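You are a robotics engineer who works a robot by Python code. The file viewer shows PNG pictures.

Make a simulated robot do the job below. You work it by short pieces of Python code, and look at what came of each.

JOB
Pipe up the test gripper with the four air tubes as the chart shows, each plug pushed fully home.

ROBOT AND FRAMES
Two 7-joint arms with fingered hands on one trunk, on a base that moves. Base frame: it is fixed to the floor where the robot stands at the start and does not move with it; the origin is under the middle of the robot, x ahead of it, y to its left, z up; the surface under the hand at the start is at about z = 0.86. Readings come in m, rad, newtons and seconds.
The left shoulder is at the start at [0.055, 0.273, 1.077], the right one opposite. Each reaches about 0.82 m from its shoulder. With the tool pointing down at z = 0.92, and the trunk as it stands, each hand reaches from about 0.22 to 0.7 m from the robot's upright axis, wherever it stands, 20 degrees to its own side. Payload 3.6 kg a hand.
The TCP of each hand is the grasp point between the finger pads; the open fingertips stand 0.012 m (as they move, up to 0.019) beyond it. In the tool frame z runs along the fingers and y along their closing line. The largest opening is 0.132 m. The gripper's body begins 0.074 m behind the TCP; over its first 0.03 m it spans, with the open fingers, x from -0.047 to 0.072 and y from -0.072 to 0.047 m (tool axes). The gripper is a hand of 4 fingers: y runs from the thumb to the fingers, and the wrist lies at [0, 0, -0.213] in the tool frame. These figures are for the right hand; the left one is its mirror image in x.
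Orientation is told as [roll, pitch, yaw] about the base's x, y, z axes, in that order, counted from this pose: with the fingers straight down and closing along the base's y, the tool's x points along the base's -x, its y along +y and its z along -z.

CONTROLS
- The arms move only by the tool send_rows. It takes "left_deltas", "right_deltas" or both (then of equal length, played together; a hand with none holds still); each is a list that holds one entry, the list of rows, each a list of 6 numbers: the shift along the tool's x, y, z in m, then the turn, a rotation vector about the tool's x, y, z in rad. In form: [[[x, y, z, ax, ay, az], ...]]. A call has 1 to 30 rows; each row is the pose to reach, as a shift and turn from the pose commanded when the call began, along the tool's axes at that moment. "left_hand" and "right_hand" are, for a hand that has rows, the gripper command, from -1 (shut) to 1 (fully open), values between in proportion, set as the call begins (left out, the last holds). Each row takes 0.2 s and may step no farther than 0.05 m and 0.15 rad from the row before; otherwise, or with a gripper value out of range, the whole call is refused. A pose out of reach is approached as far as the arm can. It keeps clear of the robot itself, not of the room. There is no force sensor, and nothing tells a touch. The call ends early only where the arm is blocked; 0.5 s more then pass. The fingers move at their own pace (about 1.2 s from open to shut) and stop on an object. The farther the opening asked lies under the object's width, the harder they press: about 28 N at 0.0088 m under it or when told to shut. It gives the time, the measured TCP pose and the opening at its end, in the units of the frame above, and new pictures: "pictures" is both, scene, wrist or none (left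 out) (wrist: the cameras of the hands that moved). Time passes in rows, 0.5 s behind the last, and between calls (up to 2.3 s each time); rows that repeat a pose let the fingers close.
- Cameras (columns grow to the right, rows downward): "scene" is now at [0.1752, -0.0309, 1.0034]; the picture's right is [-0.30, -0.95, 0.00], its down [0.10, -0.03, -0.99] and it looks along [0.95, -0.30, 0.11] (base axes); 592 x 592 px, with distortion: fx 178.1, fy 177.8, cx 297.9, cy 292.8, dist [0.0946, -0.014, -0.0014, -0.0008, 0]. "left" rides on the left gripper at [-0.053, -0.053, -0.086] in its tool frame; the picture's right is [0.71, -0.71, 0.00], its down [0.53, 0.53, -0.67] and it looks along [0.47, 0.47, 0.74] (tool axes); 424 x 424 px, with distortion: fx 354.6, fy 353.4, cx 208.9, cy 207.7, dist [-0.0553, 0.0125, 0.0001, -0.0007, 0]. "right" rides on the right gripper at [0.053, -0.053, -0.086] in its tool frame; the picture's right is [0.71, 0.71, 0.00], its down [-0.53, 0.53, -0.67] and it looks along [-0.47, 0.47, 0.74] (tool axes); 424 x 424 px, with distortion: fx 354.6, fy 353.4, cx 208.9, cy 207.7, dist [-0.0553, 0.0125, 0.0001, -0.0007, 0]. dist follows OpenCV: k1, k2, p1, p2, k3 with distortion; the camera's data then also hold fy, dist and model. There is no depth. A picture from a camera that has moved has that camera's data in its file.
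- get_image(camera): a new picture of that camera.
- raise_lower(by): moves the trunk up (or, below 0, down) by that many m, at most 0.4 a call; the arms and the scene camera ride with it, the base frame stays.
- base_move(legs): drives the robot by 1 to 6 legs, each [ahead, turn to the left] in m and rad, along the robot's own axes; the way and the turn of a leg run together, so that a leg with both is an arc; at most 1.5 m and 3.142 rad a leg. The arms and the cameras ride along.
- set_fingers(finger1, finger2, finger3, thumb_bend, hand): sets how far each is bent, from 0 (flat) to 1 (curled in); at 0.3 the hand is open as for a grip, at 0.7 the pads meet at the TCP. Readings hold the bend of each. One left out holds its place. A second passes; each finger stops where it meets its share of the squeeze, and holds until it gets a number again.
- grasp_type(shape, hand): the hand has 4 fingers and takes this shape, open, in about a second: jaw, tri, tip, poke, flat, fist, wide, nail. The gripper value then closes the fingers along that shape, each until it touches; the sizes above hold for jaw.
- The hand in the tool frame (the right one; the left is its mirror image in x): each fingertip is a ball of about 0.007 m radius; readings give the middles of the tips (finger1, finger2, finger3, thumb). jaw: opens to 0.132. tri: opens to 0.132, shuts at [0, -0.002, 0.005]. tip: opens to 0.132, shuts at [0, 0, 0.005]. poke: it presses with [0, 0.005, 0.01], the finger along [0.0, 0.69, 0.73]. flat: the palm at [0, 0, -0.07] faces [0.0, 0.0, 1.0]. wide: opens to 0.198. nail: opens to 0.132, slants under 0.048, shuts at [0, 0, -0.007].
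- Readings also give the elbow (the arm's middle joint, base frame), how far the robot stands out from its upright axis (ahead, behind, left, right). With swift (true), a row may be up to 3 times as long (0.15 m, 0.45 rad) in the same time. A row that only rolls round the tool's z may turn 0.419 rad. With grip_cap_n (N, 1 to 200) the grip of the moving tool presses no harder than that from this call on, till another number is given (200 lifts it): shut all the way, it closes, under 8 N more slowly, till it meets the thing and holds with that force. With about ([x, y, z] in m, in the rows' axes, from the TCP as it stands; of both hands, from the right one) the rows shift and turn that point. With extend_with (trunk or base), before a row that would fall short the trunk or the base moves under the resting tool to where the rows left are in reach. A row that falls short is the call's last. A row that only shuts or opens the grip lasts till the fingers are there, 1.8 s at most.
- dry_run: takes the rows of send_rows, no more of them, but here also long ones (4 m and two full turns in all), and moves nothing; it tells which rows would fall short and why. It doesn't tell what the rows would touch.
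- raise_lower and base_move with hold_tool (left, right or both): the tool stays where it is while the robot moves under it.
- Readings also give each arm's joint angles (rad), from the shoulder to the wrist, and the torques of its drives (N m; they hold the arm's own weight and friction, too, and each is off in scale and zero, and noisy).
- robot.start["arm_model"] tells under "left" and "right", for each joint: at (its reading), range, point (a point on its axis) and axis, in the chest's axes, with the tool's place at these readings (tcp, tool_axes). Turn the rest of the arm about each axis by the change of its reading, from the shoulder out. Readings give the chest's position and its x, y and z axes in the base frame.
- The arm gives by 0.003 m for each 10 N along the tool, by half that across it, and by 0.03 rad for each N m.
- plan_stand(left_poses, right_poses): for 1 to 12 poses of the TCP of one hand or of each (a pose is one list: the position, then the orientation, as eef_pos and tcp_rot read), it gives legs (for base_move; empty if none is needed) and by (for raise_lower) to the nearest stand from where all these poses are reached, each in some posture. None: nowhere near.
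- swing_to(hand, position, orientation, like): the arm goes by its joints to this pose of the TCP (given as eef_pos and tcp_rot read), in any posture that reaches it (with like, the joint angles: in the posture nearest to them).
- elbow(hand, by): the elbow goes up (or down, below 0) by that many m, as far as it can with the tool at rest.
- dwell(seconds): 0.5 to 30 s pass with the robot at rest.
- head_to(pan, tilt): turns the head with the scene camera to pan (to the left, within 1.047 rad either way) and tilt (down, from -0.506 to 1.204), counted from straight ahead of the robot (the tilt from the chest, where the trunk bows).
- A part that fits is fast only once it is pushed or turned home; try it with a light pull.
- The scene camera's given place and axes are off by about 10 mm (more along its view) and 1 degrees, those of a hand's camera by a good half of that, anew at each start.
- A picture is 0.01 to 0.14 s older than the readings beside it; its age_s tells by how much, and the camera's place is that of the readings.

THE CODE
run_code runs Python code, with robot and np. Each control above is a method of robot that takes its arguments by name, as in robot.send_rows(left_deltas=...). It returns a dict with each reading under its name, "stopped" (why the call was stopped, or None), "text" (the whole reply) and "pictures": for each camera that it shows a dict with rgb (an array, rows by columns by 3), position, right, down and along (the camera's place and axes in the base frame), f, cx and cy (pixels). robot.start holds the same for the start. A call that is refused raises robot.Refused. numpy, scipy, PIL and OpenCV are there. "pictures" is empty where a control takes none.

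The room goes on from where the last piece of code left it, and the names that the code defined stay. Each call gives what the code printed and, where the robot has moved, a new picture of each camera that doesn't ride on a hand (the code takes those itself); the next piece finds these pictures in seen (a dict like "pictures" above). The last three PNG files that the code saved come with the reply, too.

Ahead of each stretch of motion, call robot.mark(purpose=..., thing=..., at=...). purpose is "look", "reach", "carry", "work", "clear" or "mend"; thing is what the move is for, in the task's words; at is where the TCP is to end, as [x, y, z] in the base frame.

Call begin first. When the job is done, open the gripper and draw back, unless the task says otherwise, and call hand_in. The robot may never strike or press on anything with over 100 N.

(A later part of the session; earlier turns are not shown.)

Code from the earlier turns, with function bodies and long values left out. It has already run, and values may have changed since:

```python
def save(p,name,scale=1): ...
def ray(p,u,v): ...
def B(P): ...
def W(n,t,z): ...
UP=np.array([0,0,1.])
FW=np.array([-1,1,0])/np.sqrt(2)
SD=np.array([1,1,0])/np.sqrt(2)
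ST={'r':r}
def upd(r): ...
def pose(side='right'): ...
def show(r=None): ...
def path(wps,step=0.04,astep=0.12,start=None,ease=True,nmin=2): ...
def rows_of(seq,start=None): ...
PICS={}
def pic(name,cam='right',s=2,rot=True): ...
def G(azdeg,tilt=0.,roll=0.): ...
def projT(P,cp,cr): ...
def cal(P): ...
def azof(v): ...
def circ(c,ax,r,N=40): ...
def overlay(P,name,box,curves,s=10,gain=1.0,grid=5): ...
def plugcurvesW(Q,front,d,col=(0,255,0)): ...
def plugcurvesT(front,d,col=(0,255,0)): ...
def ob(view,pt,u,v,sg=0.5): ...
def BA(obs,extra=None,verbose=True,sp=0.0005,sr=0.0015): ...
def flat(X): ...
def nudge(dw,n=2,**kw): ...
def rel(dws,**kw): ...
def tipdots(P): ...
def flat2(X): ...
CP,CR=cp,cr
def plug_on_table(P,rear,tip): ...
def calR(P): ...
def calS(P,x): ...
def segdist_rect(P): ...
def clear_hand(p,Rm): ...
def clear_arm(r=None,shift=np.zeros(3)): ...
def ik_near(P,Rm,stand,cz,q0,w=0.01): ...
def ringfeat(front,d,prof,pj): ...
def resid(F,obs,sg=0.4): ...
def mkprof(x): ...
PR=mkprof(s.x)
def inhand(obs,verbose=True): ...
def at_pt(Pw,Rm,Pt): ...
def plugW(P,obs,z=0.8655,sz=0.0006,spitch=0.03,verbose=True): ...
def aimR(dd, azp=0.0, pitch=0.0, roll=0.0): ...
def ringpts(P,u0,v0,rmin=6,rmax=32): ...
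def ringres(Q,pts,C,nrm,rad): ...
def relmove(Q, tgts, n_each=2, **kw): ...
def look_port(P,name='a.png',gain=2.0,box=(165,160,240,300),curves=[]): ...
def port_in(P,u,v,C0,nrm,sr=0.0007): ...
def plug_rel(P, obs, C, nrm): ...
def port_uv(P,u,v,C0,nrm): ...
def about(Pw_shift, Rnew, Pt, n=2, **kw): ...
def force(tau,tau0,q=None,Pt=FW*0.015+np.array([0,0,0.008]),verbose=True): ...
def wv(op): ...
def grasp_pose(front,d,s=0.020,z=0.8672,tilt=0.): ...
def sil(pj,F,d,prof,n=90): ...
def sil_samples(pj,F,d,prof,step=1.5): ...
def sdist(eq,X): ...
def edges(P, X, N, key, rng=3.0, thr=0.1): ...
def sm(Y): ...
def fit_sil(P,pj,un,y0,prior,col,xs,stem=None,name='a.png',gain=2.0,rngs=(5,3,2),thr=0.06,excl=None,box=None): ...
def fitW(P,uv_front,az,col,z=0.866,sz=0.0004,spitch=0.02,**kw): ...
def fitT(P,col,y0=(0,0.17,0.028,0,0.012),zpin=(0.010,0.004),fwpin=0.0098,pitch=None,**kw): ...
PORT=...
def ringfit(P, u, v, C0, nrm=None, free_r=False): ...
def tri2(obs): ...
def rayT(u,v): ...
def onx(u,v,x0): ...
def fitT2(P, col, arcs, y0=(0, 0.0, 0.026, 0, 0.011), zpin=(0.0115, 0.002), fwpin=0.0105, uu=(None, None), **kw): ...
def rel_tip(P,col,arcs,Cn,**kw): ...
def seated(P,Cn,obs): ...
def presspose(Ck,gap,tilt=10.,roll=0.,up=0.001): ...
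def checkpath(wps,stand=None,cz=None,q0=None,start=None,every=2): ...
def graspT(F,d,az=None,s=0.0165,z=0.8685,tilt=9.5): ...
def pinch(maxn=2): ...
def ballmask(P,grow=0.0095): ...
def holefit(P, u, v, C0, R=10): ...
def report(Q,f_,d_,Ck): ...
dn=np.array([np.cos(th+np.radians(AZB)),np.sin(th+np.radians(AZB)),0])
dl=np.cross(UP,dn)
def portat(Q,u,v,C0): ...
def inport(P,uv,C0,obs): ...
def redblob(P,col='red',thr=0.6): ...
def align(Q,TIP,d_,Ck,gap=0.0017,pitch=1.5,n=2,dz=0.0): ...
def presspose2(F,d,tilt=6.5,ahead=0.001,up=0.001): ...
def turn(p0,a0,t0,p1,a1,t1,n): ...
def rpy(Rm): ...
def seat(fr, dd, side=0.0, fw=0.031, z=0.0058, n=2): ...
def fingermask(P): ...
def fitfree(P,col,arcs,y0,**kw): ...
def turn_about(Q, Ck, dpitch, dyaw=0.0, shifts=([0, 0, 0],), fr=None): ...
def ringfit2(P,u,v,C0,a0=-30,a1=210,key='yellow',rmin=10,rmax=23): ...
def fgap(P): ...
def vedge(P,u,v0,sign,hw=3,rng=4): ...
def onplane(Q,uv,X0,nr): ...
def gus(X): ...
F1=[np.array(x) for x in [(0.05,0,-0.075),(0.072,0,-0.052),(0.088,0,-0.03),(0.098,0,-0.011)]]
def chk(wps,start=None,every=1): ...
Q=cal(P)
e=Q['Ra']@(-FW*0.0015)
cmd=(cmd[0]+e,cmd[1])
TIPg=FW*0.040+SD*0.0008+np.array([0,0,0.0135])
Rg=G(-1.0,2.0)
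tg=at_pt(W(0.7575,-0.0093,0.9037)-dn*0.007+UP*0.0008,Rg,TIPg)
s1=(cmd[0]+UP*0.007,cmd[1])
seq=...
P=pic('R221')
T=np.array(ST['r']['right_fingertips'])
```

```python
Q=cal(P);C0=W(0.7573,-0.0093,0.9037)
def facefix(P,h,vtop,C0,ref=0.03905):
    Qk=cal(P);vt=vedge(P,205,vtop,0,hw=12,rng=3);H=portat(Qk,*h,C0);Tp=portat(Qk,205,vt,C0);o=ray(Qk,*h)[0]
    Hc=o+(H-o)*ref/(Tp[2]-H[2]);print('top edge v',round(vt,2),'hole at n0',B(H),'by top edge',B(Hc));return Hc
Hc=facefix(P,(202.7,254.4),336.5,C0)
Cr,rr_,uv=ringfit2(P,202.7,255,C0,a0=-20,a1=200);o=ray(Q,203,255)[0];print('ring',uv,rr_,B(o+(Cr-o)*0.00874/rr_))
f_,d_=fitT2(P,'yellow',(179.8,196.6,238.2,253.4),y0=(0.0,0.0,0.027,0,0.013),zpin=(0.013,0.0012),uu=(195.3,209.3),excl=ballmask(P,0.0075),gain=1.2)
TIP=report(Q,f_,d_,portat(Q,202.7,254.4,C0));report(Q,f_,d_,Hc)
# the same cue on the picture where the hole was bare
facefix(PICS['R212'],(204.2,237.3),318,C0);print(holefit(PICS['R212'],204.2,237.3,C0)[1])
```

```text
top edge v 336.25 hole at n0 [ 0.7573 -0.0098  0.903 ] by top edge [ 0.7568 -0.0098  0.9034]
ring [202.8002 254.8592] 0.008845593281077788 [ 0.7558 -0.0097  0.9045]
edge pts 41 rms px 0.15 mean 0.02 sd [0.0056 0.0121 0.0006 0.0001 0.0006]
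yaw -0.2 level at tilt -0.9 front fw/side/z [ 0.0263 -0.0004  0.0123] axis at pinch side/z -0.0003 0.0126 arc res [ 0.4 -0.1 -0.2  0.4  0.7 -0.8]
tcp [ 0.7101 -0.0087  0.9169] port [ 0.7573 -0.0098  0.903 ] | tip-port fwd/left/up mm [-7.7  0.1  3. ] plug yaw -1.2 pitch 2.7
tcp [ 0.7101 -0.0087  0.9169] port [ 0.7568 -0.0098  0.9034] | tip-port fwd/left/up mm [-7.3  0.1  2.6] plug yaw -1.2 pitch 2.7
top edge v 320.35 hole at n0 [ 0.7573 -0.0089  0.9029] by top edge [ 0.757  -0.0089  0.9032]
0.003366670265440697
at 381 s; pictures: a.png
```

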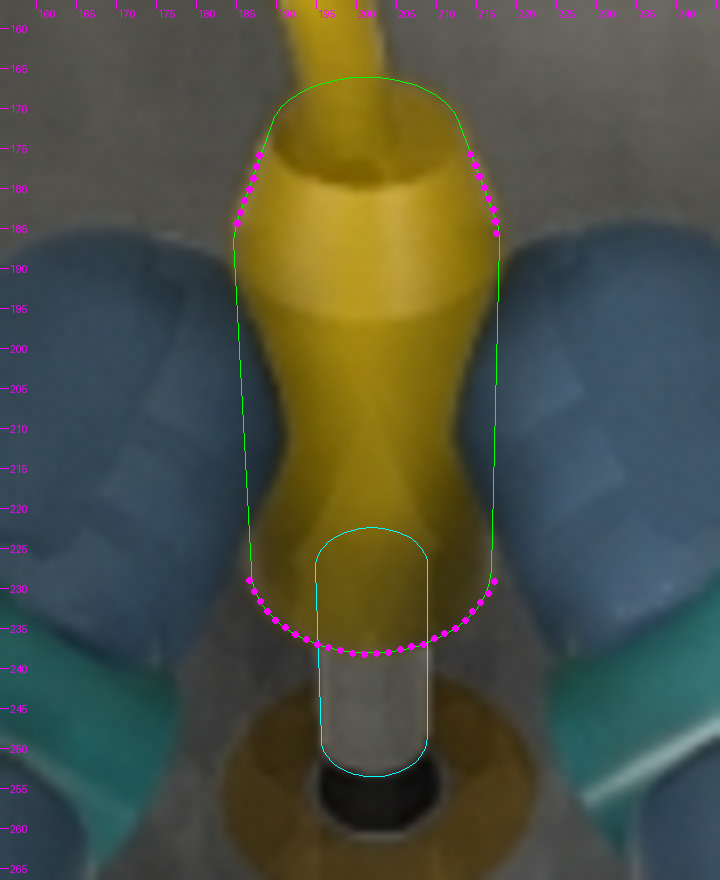

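```python
Ck=portat(Q,202.7,254.4,W(0.7563,-0.0098,0.9039));TIP=report(Q,f_,d_,Ck)
tg=align(Q,TIP,d_,Ck,gap=0.0019,pitch=1.8,dz=0.0003)
P=pic('R222',s=0);look_port(P,gain=1.6,box=(165,160,240,290));print(fgap(P))
tau0=np.array(ST['r']['right_joint torques'])
```

```text
tcp [ 0.7101 -0.0087  0.9169] port [ 0.7563 -0.0098  0.9038] | tip-port fwd/left/up mm [-6.7  0.1  2.2] plug yaw -1.2 pitch 2.7
t 381.6 stopped None | tcp B [ 0.7154 -0.011   0.9152] az 0.6 tilt 0.7 roll -0.2 gap 0.1231
  q [0.838, 1.477, -1.513, 1.19, 1.902, -0.92, 0.567] elbow [ 0.6367 -0.2371  1.2944] base [ 0.0596 -0.3823] 0.07 chest z 1.2991
21.6
at 382 s; pictures: scene, a.png
```

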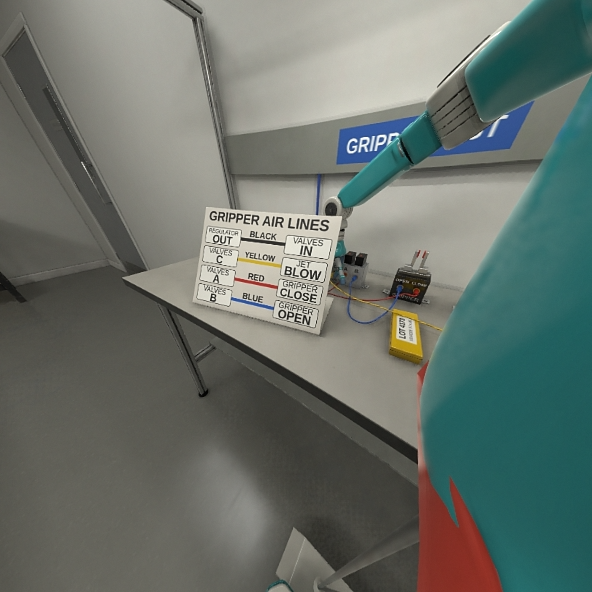

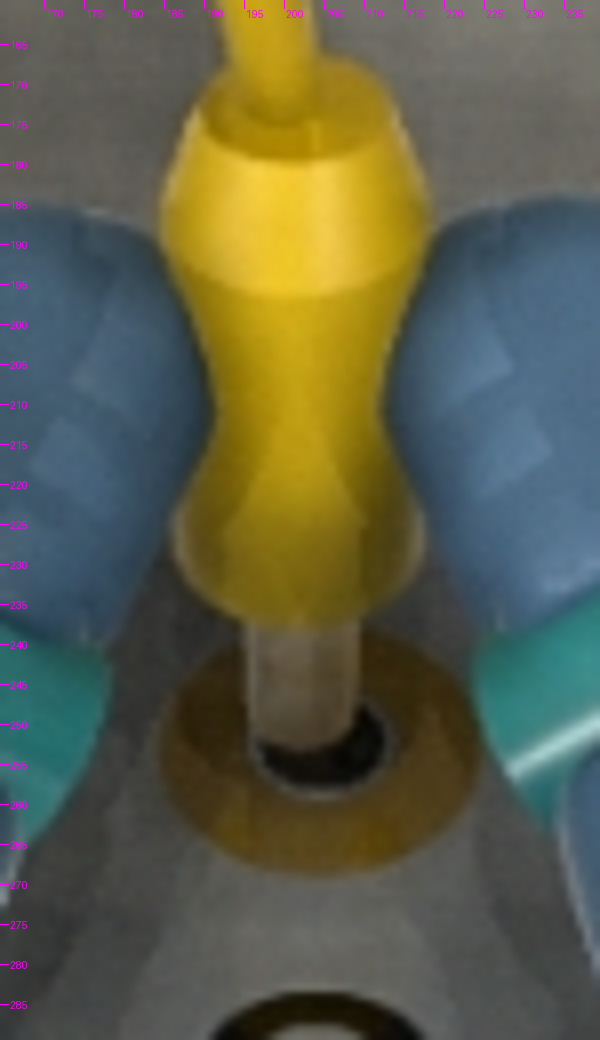

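```python
Q=cal(P)
Y=np.asarray(P['rgb']).astype(float).mean(2)[:,195:215].mean(1);print([(v,int(Y[v])) for v in range(328,342)])
Hc=facefix(P,(204.6,252.0),335,C0)
Cr,rr_,uv=ringfit2(P,204.6,252.6,C0,a0=10,a1=200);o=ray(Q,204.6,252)[0];Hr=o+(portat(Q,204.6,252,C0)-o)*0.00874/rr_;print('ring',uv,rr_,B(Hr))
for H in (Hc,Hr,portat(Q,204.6,252,W(0.7563,-0.0098,0.9039))): report(Q,f_,d_,H)
```

```text
[(328, 61), (329, 60), (330, 62), (331, 64), (332, 65), (333, 70), (334, 77), (335, 42), (336, 38), (337, 46), (338, 64), (339, 63), (340, 60), (341, 59)]
top edge v 335.85 hole at n0 [ 0.7573 -0.0099  0.9027] by top edge [ 0.7568 -0.0099  0.9032]
ring [204.5887 252.5743] 0.008865067562375066 [ 0.7556 -0.0099  0.9041]
tcp [ 0.7152 -0.0109  0.9149] port [ 0.7568 -0.0099  0.9032] | tip-port fwd/left/up mm [-2.3 -1.   0. ] plug yaw 0.5 pitch 1.5
tcp [ 0.7152 -0.0109  0.9149] port [ 0.7556 -0.0099  0.9041] | tip-port fwd/left/up mm [-1.1 -1.  -0.9] plug yaw 0.5 pitch 1.5
tcp [ 0.7152 -0.0109  0.9149] port [ 0.7563 -0.0099  0.9036] | tip-port fwd/left/up mm [-1.8 -1.  -0.4] plug yaw 0.5 pitch 1.5
at 382 s; pictures: none, as the robot has not moved
```

```python
r=rel([(dl*0.8+UP*0.7+dn*0.6)*1e-3])
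P=pic('R223',s=0);look_port(P,gain=1.6,box=(170,200,240,290));print(fgap(P))
```

```text
t 382.2 stopped None | tcp B [ 0.7159 -0.0104  0.916 ] az 0.8 tilt 0.9 roll -0.0 gap 0.1231
  q [0.841, 1.477, -1.511, 1.19, 1.901, -0.922, 0.569] elbow [ 0.6362 -0.2351  1.2941] base [ 0.0596 -0.3823] 0.07 chest z 1.2992
21.5
at 382 s; pictures: scene, a.png
```

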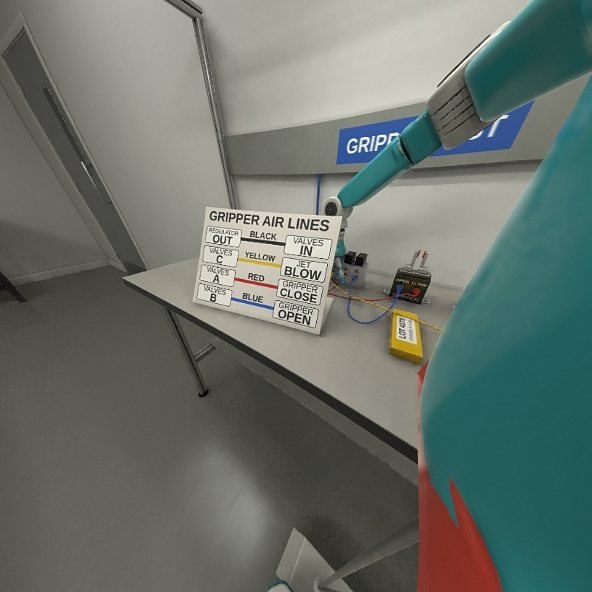

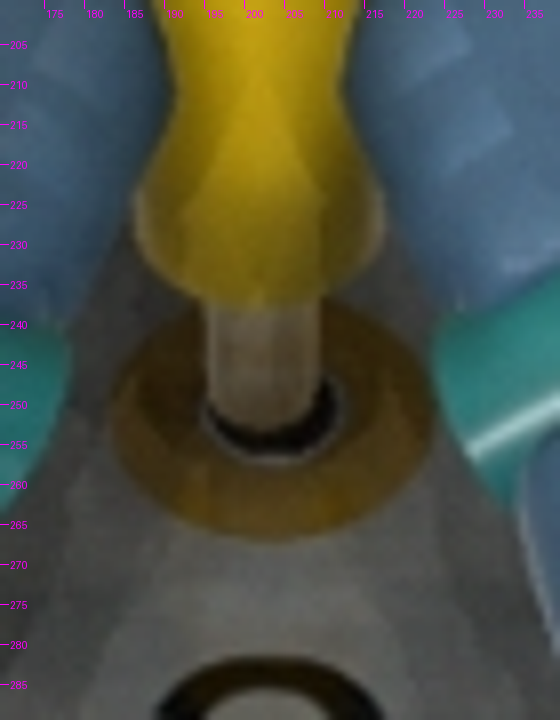

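```python
robot.mark(purpose='work',thing='yellow plug into valves C',at=[float(x) for x in pose()[0]+dn*0.009])
r=rel([(dn*f+dl*l+UP*u)*1e-3 for f,l,u in [(2.0,0.1,0.2),(4.5,0.1,0.3),(7.5,0,0.5)]])
force(r['right_joint torques'],tau0)
P=pic('R224',s=0);look_port(P,gain=1.6,box=(165,160,240,290));print(fgap(P))
```

```text
t 383.1 stopped None | tcp B [ 0.7209 -0.0097  0.9149] az 0.7 tilt 0.6 roll -0.3 gap 0.1231
  q [0.833, 1.466, -1.503, 1.152, 1.92, -0.932, 0.532] elbow [ 0.6359 -0.2299  1.293 ] base [ 0.0596 -0.3823] 0.07 chest z 1.2989
force on plug fwd/left/up [ 4.4 -0.3  0.1] resid [ 0.1 -0.6  0.  -0.5  0.1 -0.  -0. ]
21.1
at 383 s; pictures: scene, a.png
```

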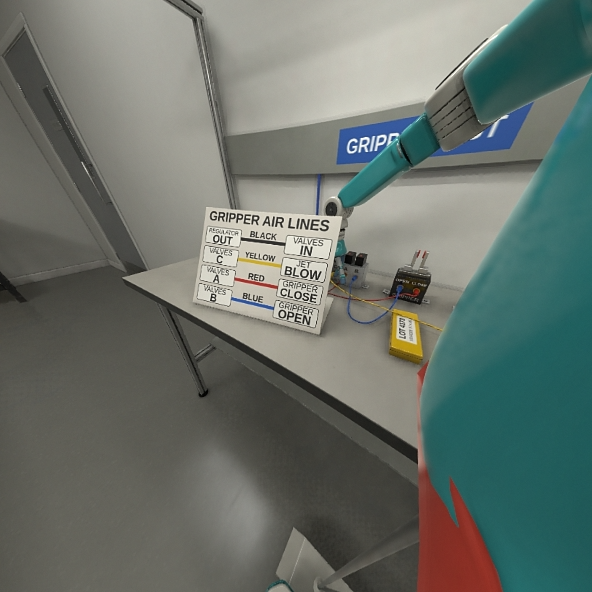

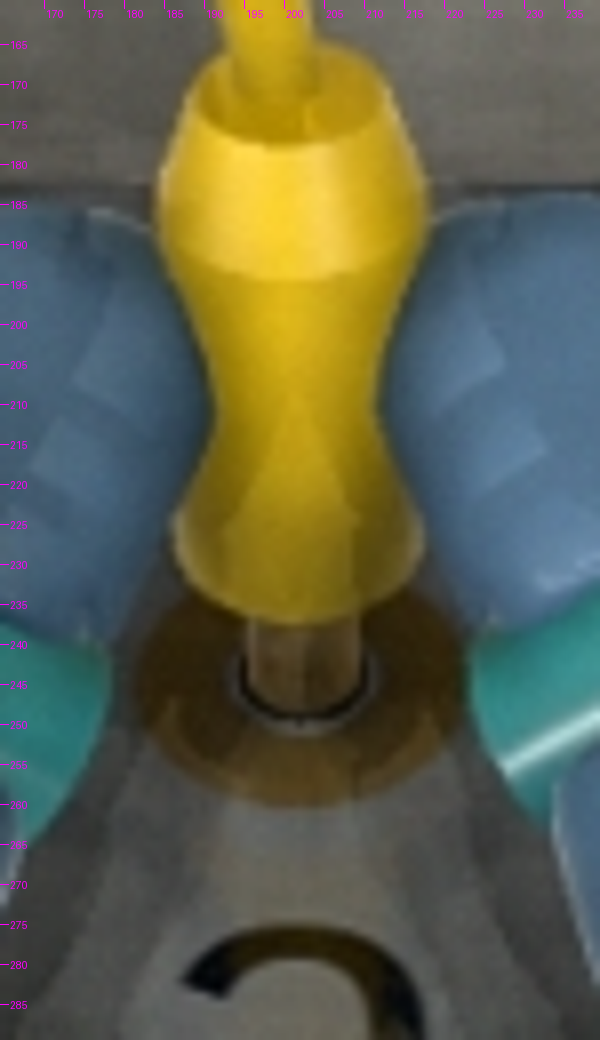

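```python
f_,d_=fitfree(P,'yellow',(177.6,194.4,237.4),(0.0,-0.04,0.026,0,0.012),gain=1.2)
Q,Ck,F,d=inport(P,(202.4,243.8),W(0.7565,-0.0098,0.9036),[(177.6,188,213),(194.4,184.2,218),(237.4,186.2,217.5)])
TIP=report(Q,f_,d_,Ck)
```

```text
edge pts 41 rms px 0.11 mean 0.0 sd [0.0069 0.0131 0.0007 0.0001 0.0006]
yaw 0.1 level at -2.5 front fw/side/z [ 0.0256 -0.0004  0.012 ]
gap mm 10.5 +- 0.5 off left/up mm [-0.03  0.25] yaw(left) 0.3 pitch(up) 2.0 chi2 8.4
port [ 0.7565 -0.0093  0.9041] front in hand fw/side/z [ 0.0249 -0.0004  0.0115] tcp to face 0.0355
tcp [ 0.721  -0.0095  0.9153] port [ 0.7565 -0.0093  0.9041] | tip-port fwd/left/up mm [ 3.2 -0.1  0.1] plug yaw 0.9 pitch 3.1
at 383 s; pictures: a.png
```

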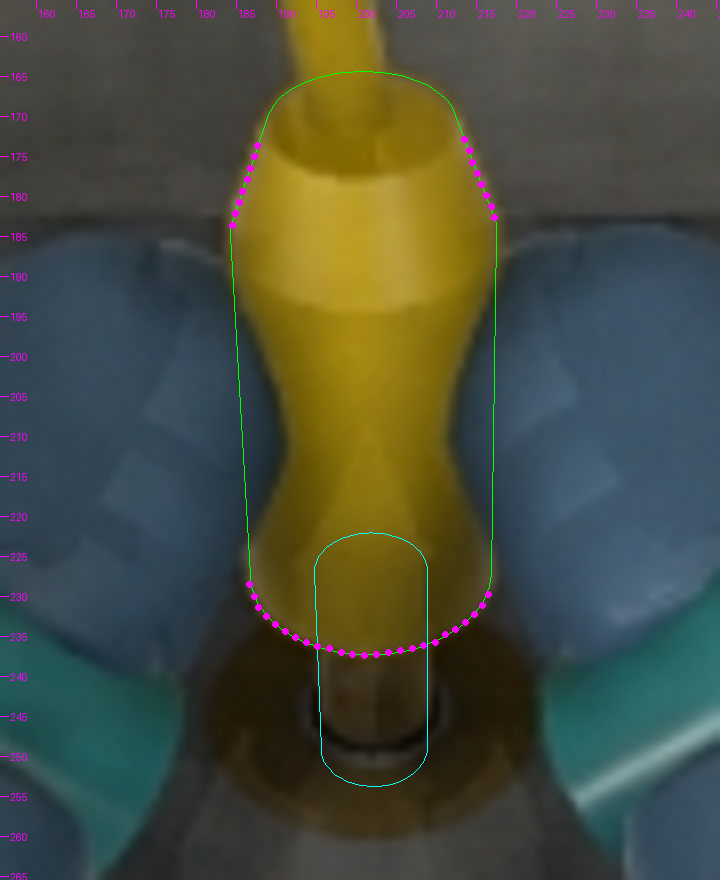

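```python
r=rel([(dn*f+dl*l+UP*u)*1e-3 for f,l,u in [(0.8,0,1.2),(3.5,-0.1,1.5),(6.5,-0.3,1.8)]])
force(r['right_joint torques'],tau0)
P=pic('R225',s=0);look_port(P,gain=1.6,box=(165,160,240,290));print(fgap(P))
```

```text
t 384.0 stopped None | tcp B [ 0.7253 -0.0083  0.9187] az 0.8 tilt 0.3 roll -0.2 gap 0.1231
  q [0.829, 1.464, -1.494, 1.127, 1.936, -0.944, 0.506] elbow [ 0.6345 -0.2336  1.2923] base [ 0.0596 -0.3823] 0.07 chest z 1.299
force on plug fwd/left/up [ 8.1  0.1 -0.9] resid [-0.1 -0.5  0.1 -0.5  0.1 -0.  -0. ]
20.0
at 384 s; pictures: scene, a.png
```

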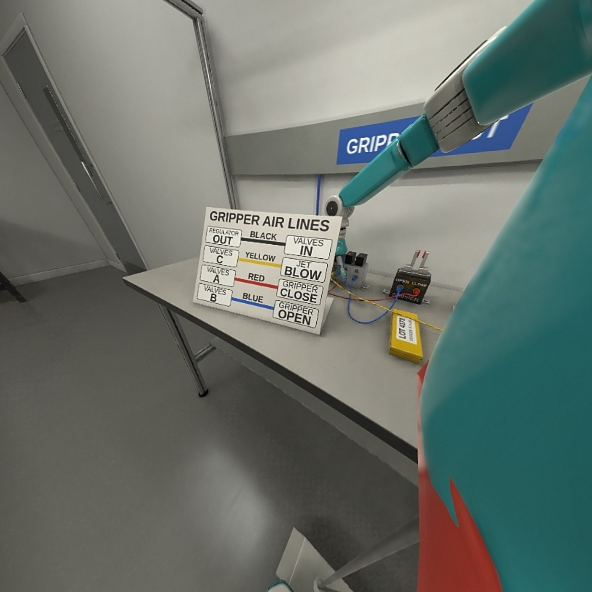

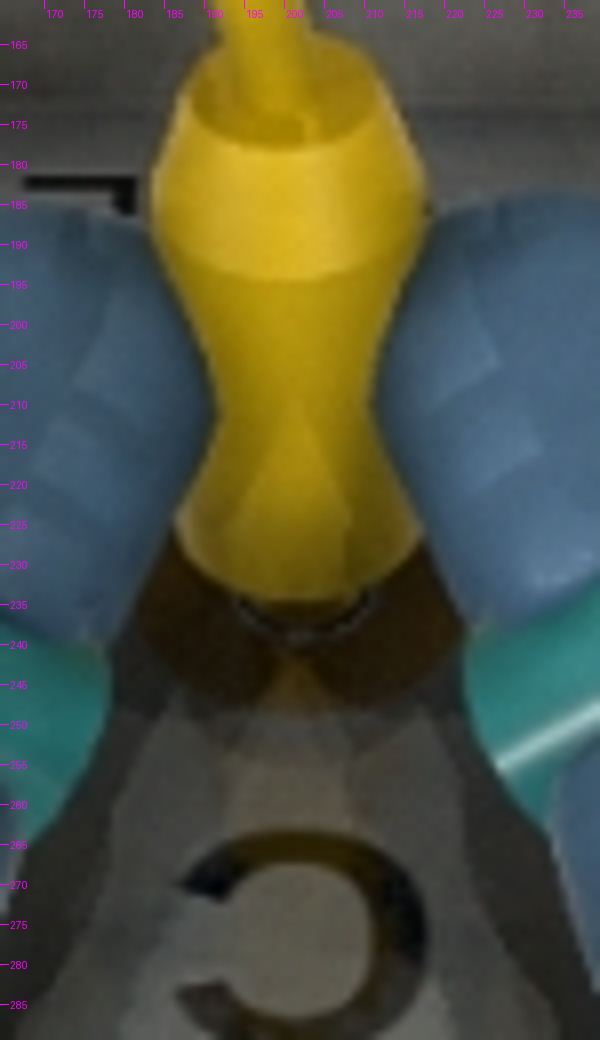

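```python
Q,Ck,F,d=inport(P,(202.2,232.8),W(0.7565,-0.0098,0.9036),[(178.2,188,212.5),(194.6,183.5,217.8),(234.6,186.2,217.2)])
for tl in (8,10,12):
    tgx=at_pt(F-d*0.0185,G(0.7,tl),FW*0.0115+np.array([0,0,0.0072]));print(tl,B(tgx[0]))
    q_,e_,pts=ik_near(*tgx,ST['r']['robot x, y, heading'],ST['r']['chest position'][2],np.array(ST['r']['right_joint angles']))
    print('   wrist',clear_hand(*tgx)['wrist'],'forearm',round(min(segdist_rect(pts[3]+(pts[5]-pts[3])*s)-0.042 for s in np.linspace(0,1,12)),3))
pp=presspose2(F,d,ahead=-0.0038,up=-0.0008);q_,e_,pts=ik_near(*pp,ST['r']['robot x, y, heading'],ST['r']['chest position'][2],np.array(ST['r']['right_joint angles']))
print('behind',B(pp[0]),clear_hand(*pp)['wrist'],round(min(segdist_rect(pts[3]+(pts[5]-pts[3])*s)-0.042 for s in np.linspace(0,1,12)),3))
```

```text
gap mm 6.3 +- 0.5 off left/up mm [-0.07  0.27] yaw(left) 0.4 pitch(up) -2.2 chi2 7.3
port [ 0.7565 -0.0082  0.9049] front in hand fw/side/z [ 0.0248 -0.0004  0.0134] tcp to face 0.0312
8 [ 0.7193 -0.0089  0.9116]
   wrist 0.035 forearm 0.037
10 [ 0.7191 -0.0089  0.9112]
   wrist 0.027 forearm 0.031
12 [ 0.7189 -0.0089  0.9108]
   wrist 0.02 forearm 0.025
behind [ 0.7077 -0.0091  0.91  ] 0.029 0.032
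at 384 s; pictures: none, as the robot has not moved
```

```python
import inspect
show()
```

```text
t 384.0 stopped None | tcp B [ 0.7253 -0.0083  0.9187] az 0.8 tilt 0.3 roll -0.2 gap 0.1231
  q [0.829, 1.464, -1.494, 1.127, 1.936, -0.944, 0.506] elbow [ 0.6345 -0.2336  1.2923] base [ 0.0596 -0.3823] 0.07 chest z 1.299
at 384 s; pictures: none, as the robot has not moved
```

```python
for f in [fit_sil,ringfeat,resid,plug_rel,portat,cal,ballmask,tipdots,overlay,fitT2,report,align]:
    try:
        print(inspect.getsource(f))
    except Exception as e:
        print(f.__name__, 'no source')
print(PR,PORT,FW,SD,dn,dl,B(Ck),B(F),d,tau0)
print({k:ST['r'][k] for k in ST['r'] if 'right' in k})
look_port(P,'a.png',1.5)
save(P,'b.png',2)
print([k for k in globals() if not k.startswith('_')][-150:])
```

```text
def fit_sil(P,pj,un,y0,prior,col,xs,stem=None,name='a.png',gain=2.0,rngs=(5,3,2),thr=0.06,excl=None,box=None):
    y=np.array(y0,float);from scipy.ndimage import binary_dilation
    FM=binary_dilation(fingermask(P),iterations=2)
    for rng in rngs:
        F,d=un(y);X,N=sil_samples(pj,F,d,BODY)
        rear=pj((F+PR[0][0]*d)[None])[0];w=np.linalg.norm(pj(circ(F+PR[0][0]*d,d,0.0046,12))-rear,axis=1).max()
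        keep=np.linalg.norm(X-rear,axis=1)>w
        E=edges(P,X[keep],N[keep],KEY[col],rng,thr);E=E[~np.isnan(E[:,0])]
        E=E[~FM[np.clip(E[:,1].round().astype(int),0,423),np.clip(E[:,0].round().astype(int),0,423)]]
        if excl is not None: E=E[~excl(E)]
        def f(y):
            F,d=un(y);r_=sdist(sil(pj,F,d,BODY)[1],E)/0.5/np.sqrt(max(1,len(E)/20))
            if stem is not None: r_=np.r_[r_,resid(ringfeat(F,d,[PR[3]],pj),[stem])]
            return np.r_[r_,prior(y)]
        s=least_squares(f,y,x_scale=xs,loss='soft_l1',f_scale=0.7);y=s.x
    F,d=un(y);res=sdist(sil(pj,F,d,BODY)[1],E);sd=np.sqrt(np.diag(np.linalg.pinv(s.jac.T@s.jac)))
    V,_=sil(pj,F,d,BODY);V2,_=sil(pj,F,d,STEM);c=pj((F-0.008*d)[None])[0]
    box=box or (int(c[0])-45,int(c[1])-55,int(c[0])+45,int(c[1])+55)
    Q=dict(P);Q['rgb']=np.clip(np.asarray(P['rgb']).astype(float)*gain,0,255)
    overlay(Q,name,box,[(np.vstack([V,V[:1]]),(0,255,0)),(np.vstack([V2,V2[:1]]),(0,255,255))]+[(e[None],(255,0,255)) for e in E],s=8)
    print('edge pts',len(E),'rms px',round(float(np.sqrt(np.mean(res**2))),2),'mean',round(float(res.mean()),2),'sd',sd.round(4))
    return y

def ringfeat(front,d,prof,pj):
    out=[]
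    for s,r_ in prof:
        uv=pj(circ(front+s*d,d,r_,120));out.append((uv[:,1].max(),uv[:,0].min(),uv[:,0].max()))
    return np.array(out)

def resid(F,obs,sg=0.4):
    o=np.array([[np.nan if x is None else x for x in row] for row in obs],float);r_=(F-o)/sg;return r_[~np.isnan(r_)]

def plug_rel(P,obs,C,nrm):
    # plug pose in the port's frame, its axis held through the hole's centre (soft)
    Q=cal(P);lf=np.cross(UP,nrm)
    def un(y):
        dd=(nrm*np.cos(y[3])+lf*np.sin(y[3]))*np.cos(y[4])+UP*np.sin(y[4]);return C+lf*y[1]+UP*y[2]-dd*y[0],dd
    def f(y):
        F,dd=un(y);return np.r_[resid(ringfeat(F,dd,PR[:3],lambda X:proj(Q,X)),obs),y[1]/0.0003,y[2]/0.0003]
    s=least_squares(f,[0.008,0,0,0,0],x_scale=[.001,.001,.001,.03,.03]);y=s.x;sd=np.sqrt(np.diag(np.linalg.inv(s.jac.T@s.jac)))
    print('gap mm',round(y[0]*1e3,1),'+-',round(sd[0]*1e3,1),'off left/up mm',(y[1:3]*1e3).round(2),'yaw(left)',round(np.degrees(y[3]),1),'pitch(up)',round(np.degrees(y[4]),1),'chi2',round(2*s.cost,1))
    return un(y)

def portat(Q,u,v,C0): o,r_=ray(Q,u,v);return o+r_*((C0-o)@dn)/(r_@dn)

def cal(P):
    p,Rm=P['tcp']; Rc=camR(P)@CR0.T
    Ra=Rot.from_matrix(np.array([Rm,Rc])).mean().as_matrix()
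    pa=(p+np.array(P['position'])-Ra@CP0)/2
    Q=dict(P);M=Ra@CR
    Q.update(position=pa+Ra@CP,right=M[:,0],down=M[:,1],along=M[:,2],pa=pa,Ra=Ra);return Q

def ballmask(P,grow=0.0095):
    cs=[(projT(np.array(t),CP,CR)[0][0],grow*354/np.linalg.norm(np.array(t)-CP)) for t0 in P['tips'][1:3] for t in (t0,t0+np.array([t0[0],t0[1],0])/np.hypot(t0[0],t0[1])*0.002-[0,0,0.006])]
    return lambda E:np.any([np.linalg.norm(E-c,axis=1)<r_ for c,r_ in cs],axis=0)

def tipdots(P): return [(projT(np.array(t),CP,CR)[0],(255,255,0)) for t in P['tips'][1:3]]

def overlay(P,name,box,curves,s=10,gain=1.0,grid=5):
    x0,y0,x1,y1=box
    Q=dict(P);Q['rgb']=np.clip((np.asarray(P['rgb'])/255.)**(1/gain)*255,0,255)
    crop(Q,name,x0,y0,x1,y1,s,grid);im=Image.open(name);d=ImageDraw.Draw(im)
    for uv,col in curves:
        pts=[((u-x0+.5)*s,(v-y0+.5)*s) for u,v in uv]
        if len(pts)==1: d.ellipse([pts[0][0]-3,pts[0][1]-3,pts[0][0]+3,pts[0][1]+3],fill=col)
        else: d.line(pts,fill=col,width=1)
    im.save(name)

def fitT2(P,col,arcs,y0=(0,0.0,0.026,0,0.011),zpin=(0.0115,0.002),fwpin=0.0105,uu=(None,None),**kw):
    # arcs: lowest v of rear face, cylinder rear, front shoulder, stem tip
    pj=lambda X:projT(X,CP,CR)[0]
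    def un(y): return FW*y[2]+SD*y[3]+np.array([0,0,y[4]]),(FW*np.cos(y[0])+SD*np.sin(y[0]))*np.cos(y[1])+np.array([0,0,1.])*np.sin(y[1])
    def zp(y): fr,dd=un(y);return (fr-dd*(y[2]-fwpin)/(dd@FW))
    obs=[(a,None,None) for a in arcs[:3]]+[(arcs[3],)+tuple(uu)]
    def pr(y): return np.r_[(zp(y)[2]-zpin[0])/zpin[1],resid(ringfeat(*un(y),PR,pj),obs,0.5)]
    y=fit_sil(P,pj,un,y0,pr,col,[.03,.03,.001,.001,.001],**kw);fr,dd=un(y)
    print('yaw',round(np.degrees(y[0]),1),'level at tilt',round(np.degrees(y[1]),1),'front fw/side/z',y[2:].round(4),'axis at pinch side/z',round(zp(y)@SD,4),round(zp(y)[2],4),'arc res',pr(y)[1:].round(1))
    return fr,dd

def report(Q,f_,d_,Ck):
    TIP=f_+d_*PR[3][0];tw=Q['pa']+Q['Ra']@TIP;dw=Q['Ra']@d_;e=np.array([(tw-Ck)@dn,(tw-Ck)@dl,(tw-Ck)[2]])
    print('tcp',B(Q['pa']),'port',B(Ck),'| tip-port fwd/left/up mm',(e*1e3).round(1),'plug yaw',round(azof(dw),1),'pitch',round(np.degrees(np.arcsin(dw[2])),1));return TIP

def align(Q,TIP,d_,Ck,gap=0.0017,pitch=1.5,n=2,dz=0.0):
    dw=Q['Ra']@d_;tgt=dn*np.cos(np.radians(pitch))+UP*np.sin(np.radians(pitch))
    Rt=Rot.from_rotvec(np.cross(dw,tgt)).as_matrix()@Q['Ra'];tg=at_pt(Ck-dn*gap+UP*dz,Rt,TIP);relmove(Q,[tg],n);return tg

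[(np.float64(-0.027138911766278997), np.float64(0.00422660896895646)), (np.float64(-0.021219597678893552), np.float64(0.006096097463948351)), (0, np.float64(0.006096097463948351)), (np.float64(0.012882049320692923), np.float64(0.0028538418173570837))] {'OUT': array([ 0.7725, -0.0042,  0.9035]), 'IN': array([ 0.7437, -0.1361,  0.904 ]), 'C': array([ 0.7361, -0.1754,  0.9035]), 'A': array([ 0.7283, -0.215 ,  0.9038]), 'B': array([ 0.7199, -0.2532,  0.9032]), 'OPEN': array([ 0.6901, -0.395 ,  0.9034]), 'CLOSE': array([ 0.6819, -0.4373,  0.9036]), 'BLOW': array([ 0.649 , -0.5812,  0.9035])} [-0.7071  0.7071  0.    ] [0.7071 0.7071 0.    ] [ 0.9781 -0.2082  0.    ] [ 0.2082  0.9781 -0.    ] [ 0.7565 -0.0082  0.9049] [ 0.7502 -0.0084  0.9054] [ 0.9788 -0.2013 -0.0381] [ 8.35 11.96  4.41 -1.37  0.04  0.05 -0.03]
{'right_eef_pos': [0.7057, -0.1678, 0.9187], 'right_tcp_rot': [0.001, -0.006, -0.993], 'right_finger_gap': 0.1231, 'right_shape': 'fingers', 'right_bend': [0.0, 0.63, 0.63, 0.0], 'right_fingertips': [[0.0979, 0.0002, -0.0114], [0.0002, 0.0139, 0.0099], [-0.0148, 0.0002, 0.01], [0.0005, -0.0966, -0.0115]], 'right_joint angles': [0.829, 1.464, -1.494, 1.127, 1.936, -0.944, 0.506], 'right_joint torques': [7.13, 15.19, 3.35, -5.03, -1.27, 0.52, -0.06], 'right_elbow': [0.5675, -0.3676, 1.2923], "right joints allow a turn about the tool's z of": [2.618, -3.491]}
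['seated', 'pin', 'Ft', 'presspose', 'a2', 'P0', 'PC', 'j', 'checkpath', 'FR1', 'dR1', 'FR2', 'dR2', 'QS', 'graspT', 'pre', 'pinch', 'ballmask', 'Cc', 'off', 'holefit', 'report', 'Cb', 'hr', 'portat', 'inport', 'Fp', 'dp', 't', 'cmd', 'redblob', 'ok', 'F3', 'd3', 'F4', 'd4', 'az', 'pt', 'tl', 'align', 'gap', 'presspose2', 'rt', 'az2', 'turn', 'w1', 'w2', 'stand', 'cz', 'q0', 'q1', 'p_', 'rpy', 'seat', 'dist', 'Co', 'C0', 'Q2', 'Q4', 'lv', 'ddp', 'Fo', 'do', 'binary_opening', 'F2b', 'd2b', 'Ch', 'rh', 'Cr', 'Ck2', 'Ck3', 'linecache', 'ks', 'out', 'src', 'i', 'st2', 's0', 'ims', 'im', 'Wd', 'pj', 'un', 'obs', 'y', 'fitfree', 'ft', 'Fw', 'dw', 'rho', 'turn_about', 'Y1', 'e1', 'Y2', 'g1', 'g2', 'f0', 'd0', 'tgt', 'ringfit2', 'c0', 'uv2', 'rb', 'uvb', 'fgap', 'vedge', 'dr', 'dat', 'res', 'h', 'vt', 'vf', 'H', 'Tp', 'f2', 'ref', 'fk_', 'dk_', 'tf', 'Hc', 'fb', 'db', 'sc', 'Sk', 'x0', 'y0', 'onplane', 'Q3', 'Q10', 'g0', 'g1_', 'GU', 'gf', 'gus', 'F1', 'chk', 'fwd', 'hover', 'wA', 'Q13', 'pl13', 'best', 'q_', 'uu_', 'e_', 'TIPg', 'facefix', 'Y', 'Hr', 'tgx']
at 384 s; pictures: a.png, b.png
```

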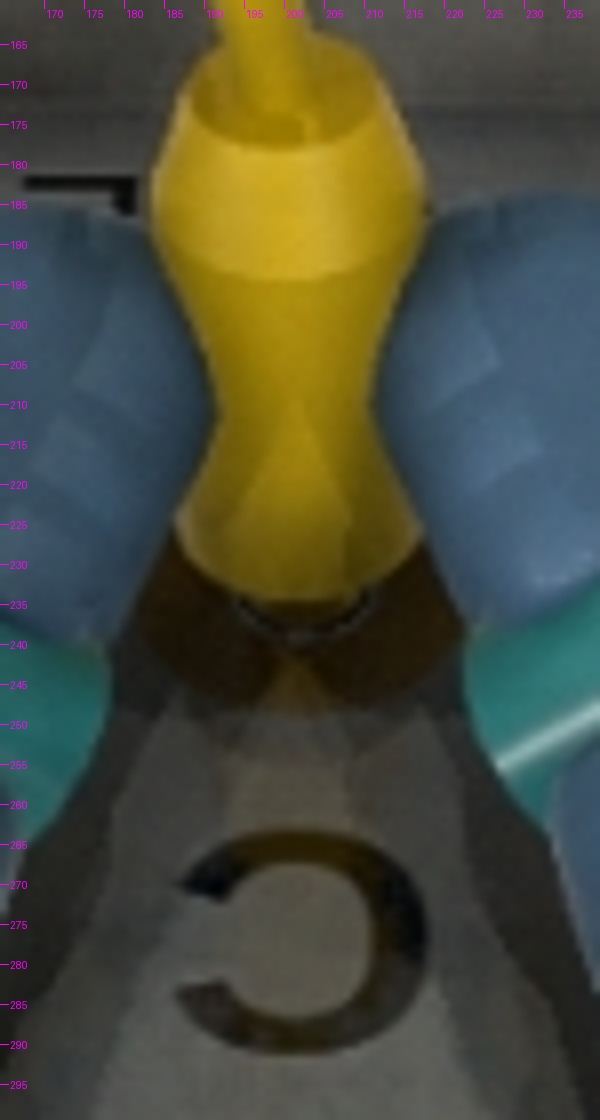

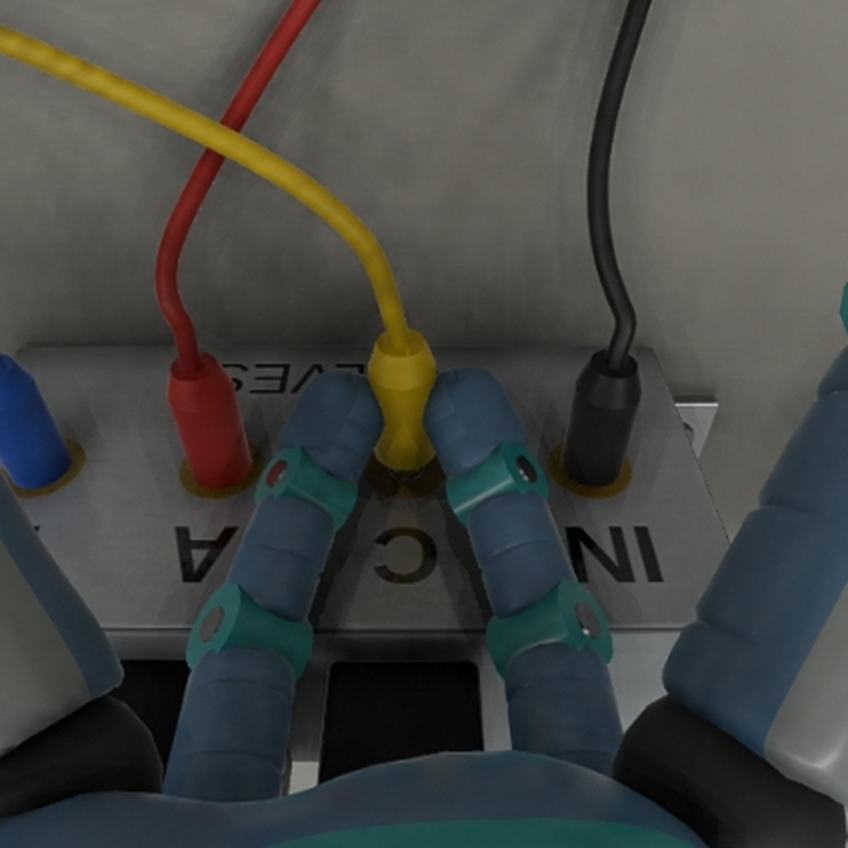

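```python
robot.mark(purpose='reach',thing='deeper grip on the yellow plug in valves C',at=[float(x) for x in W(0.719,-0.0085,0.909)])
st=(Q['pa'],Q['Ra']);PIN=FW*0.0100+np.array([0,0,0.014]);pin=Q['pa']+Q['Ra']@PIN
a=at_pt(pin-dn*0.0045-UP*0.0003,G(0.8,6.0),PIN)
print(clear_hand(*a))
upd(robot.send_rows(right_deltas=[rows_of([a],st)]));show();force(ST['r']['right_joint torques'],tau0)
r=upd(robot.set_fingers(finger2=0.595,finger3=0.595,hand='right'));show();T=np.array(r['right_fingertips']);rho=np.hypot(T[1:3,0],T[1:3,1]);print(rho)
P=pic('R226',s=0);look_port(P,'a.png',1.4,(160,150,245,290))
```

```text
{'wrist': 0.043, 'neck': 0.072, 'palm': 0.096, 'cam': 0.058, 'f1': 0.145, 'th': 0.124}
t 384.6 stopped None | tcp B [ 0.7226 -0.0103  0.9142] az 0.8 tilt 6.6 roll 0.1 gap 0.1231
  q [0.866, 1.489, -1.548, 1.253, 1.751, -0.881, 0.705] elbow [ 0.636  -0.2377  1.3026] base [ 0.0596 -0.3823] 0.07 chest z 1.2989
force on plug fwd/left/up [ 1.3 -0.4 -0.1] resid [ 1.  -0.5 -0.2  0.2 -0.1 -0.   0.1]
t 385.8 stopped None | tcp B [ 0.7212 -0.0086  0.9166] az 0.8 tilt 6.6 roll 0.1 gap 0.1231
  q [0.871, 1.489, -1.552, 1.262, 1.744, -0.881, 0.719] elbow [ 0.6341 -0.236   1.3015] base [ 0.0596 -0.3823] 0.07 chest z 1.2989
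[0.0261 0.0255]
at 386 s; pictures: scene, a.png
```

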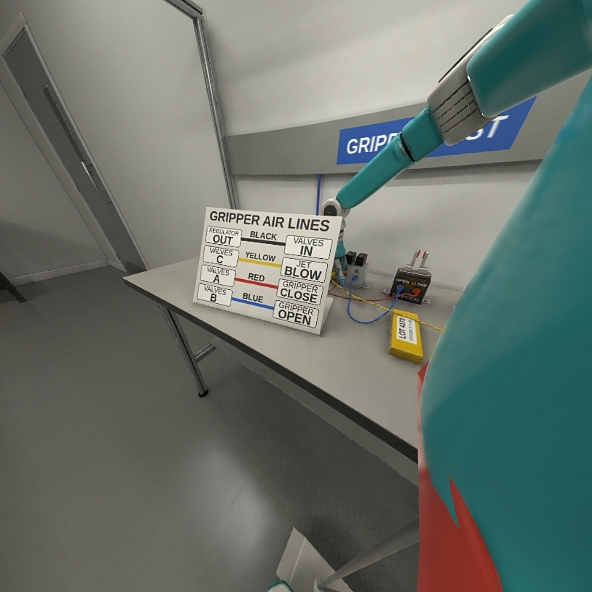

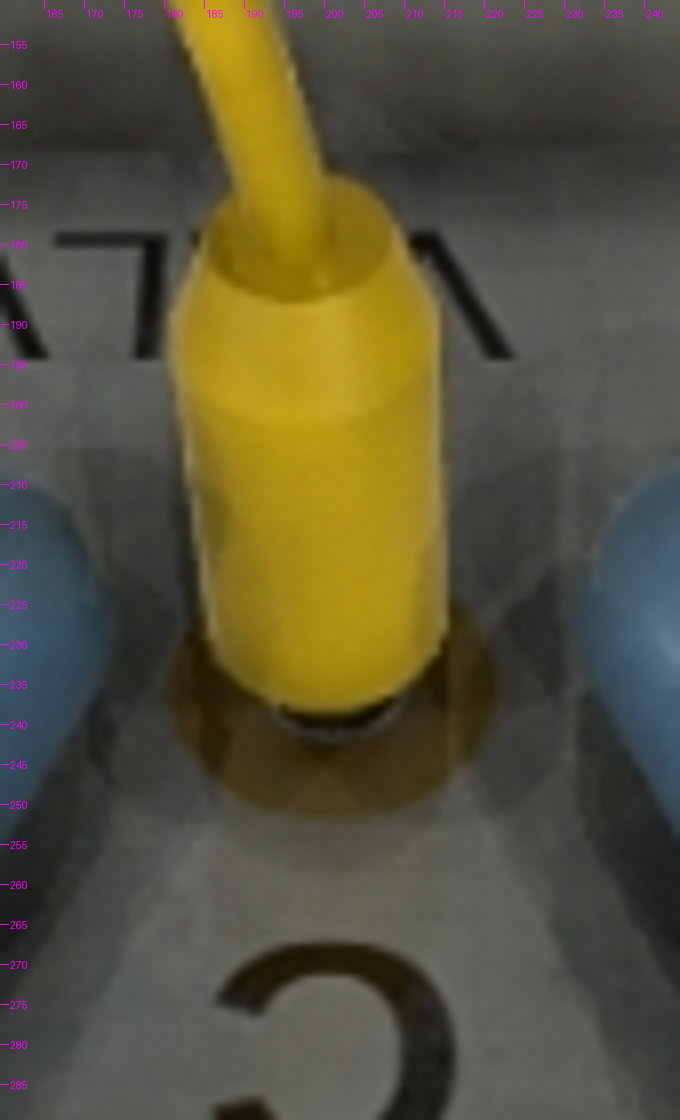

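```python
f_,d_=fitfree(P,'yellow',(187.2,202.3,238.5),(0.03,0.14,0.028,0,0.013),gain=1.2,name='b.png')
Q,Ck,F,d=inport(P,(201.0,236.3),W(0.7565,-0.0098,0.9036),[(187.2,184.8,209.3),(202.3,180.5,214.5),(238.5,None,None)])
Fw=0.5*(F+Q['pa']+Q['Ra']@f_);print(B(F),B(Q['pa']+Q['Ra']@f_))
pin=Fw-d*0.0185
tg=at_pt(pin,G(0.7,12),FW*0.0115+np.array([0,0,0.0072]));print(B(Q['pa']),B(tg[0]),clear_hand(*tg))
for k in ('R195','R196','R197','R198','R199'):
    Qk=cal(PICS[k]);print(k,B(Qk['pa']),np.degrees(np.arcsin((Qk['Ra']@FW)[2])).round(1))
look_port(PICS['R197'],'a.png',gain=1.3,box=(165,165,240,295))
```

```text
edge pts 91 rms px 0.17 mean -0.02 sd [0.0068 0.0117 0.0008 0.0001 0.0007]
yaw 1.7 level at 5.4 front fw/side/z [ 0.0286 -0.0011  0.015 ]
gap mm 7.0 +- 0.6 off left/up mm [-0.12  0.19] yaw(left) 1.5 pitch(up) 0.3 chi2 5.7
port [ 0.7565 -0.009   0.9056] front in hand fw/side/z [ 0.0273 -0.0012  0.0139] tcp to face 0.0358
[ 0.7495 -0.0094  0.9058] [ 0.7508 -0.0093  0.9048]
[ 0.7207 -0.0087  0.9165] [ 0.7189 -0.0102  0.9098] {'wrist': 0.02, 'neck': 0.061, 'palm': 0.091, 'cam': 0.059, 'f1': 0.152, 'th': 0.13}
R195 [ 0.7294 -0.4239  0.9179] 6.5
R196 [ 0.7267 -0.4252  0.9122] 14.4
R197 [ 0.7249 -0.4261  0.9097] 14.4
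R198 [ 0.7258 -0.4255  0.9098] 14.4
R199 [ 0.7356 -0.4238  0.9119] 13.6
at 386 s; pictures: b.png, a.png
```

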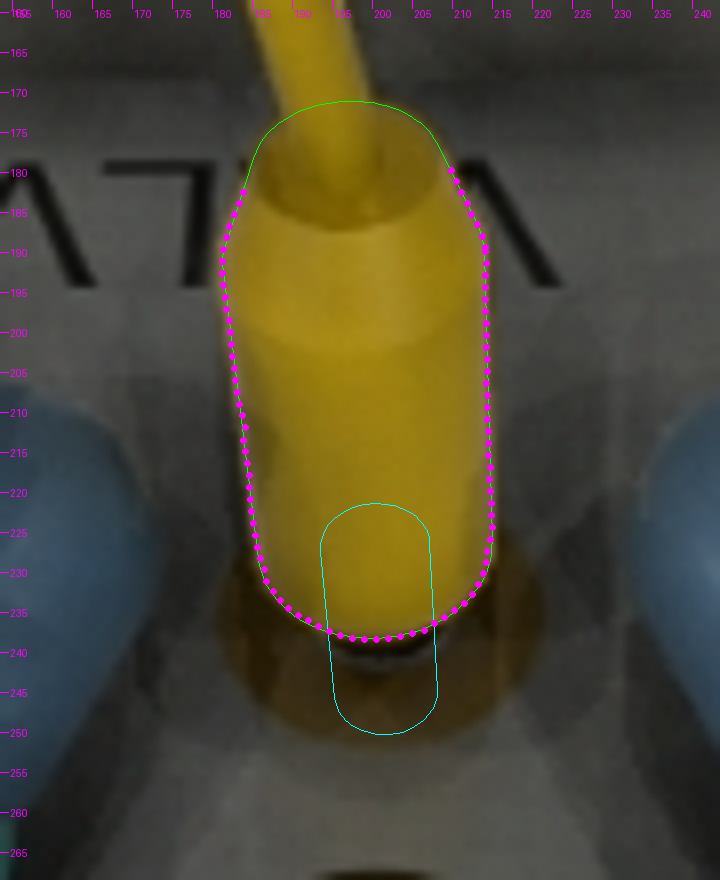

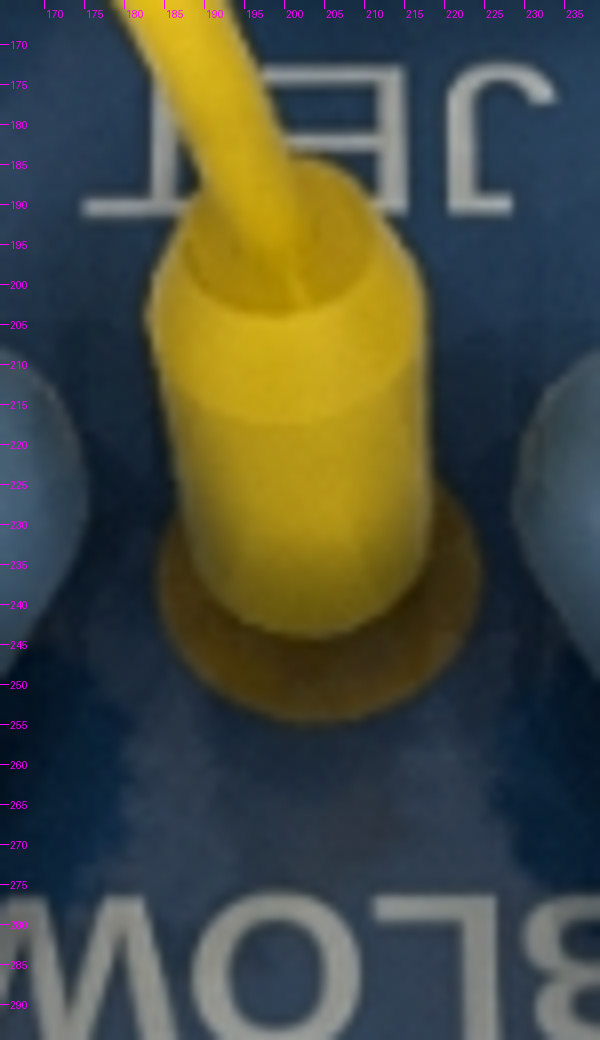

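```python
fb,db=fitfree(PICS['R197'],'yellow',(204,217.3,244.3),(0.03,0.25,0.030,0,0.012),gain=1.2,name='b.png')
pb=fb-db*0.0185;print('BLOW pin point in hand',pb@FW,pb@SD,pb[2])
Fw=Q['pa']+Q['Ra']@f_;dw=Q['Ra']@d_;print(B(Fw),B(dw))
for tl in (11,12):
  for PP in (FW*0.0115+np.array([0,0,0.0072]),FW*(pb@FW)+np.array([0,0,pb[2]])):
    tg=at_pt(Fw-dw*0.0185,G(0.7,tl),PP)
    ft=tg[1].T@(Fw-tg[0]);dt=tg[1].T@dw
    print(tl,B(tg[0]),clear_hand(*tg)['wrist'],ringfeat(ft,dt,PR[:3],lambda X:projT(X,CP,CR)[0])[:,0].round(1))
```

```text
edge pts 32 rms px 0.44 mean -0.08 sd [0.0122 0.0159 0.0024 0.0001 0.0021]
yaw 1.2 level at 15.5 front fw/side/z [ 0.0309 -0.0001  0.0149]
BLOW pin point in hand 0.013082097185795703 -0.0004586401121551604 0.009972913812980707
[ 0.7508 -0.0093  0.9048] [0.9988 0.0448 0.0206]
11 [ 0.7197 -0.0103  0.9093] 0.024 [203.2 217.9 249.4]
11 [ 0.7176 -0.0103  0.9117] 0.022 [201.4 215.7 246.8]
12 [ 0.7196 -0.0103  0.9091] 0.02 [203.7 218.1 248.8]
12 [ 0.7175 -0.0103  0.9115] 0.018 [201.8 216.  246.3]
at 386 s; pictures: b.png
```

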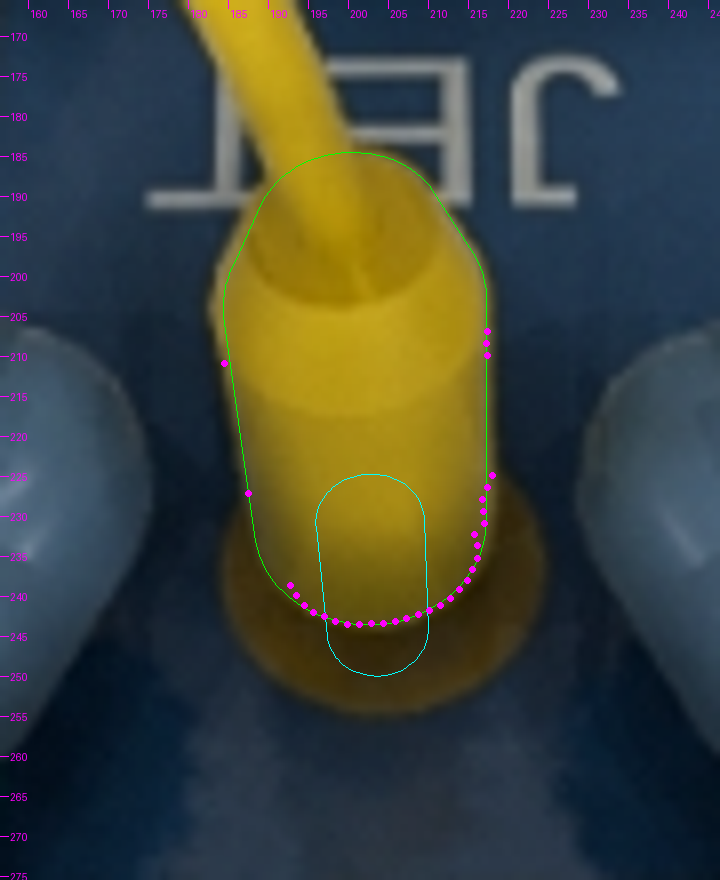

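```python
tg=at_pt(Fw-dw*0.0187-UP*0.0005,G(0.7,12),FW*0.0115+np.array([0,0,0.0072]))
relmove(Q,[tg],2,astep=0.08)
P=pic('R227',s=0);look_port(P,gain=1.3,box=(165,165,240,295),curves=tipdots(P));print(P['tips'],B(cal(P)['pa']))
```

```text
t 386.7 stopped None | tcp B [ 0.7235 -0.0129  0.909 ] az 0.6 tilt 12.2 roll -0.1 gap 0.1231
  q [0.888, 1.485, -1.593, 1.325, 1.576, -0.857, 0.888] elbow [ 0.6358 -0.2339  1.3011] base [ 0.0596 -0.3823] 0.07 chest z 1.2989
[[ 0.0979  0.0002 -0.0114]
 [ 0.      0.0236  0.0061]
 [-0.024   0.      0.006 ]
 [ 0.0005 -0.0966 -0.0115]] [ 0.7235 -0.0127  0.9088]
at 387 s; pictures: scene, a.png
```

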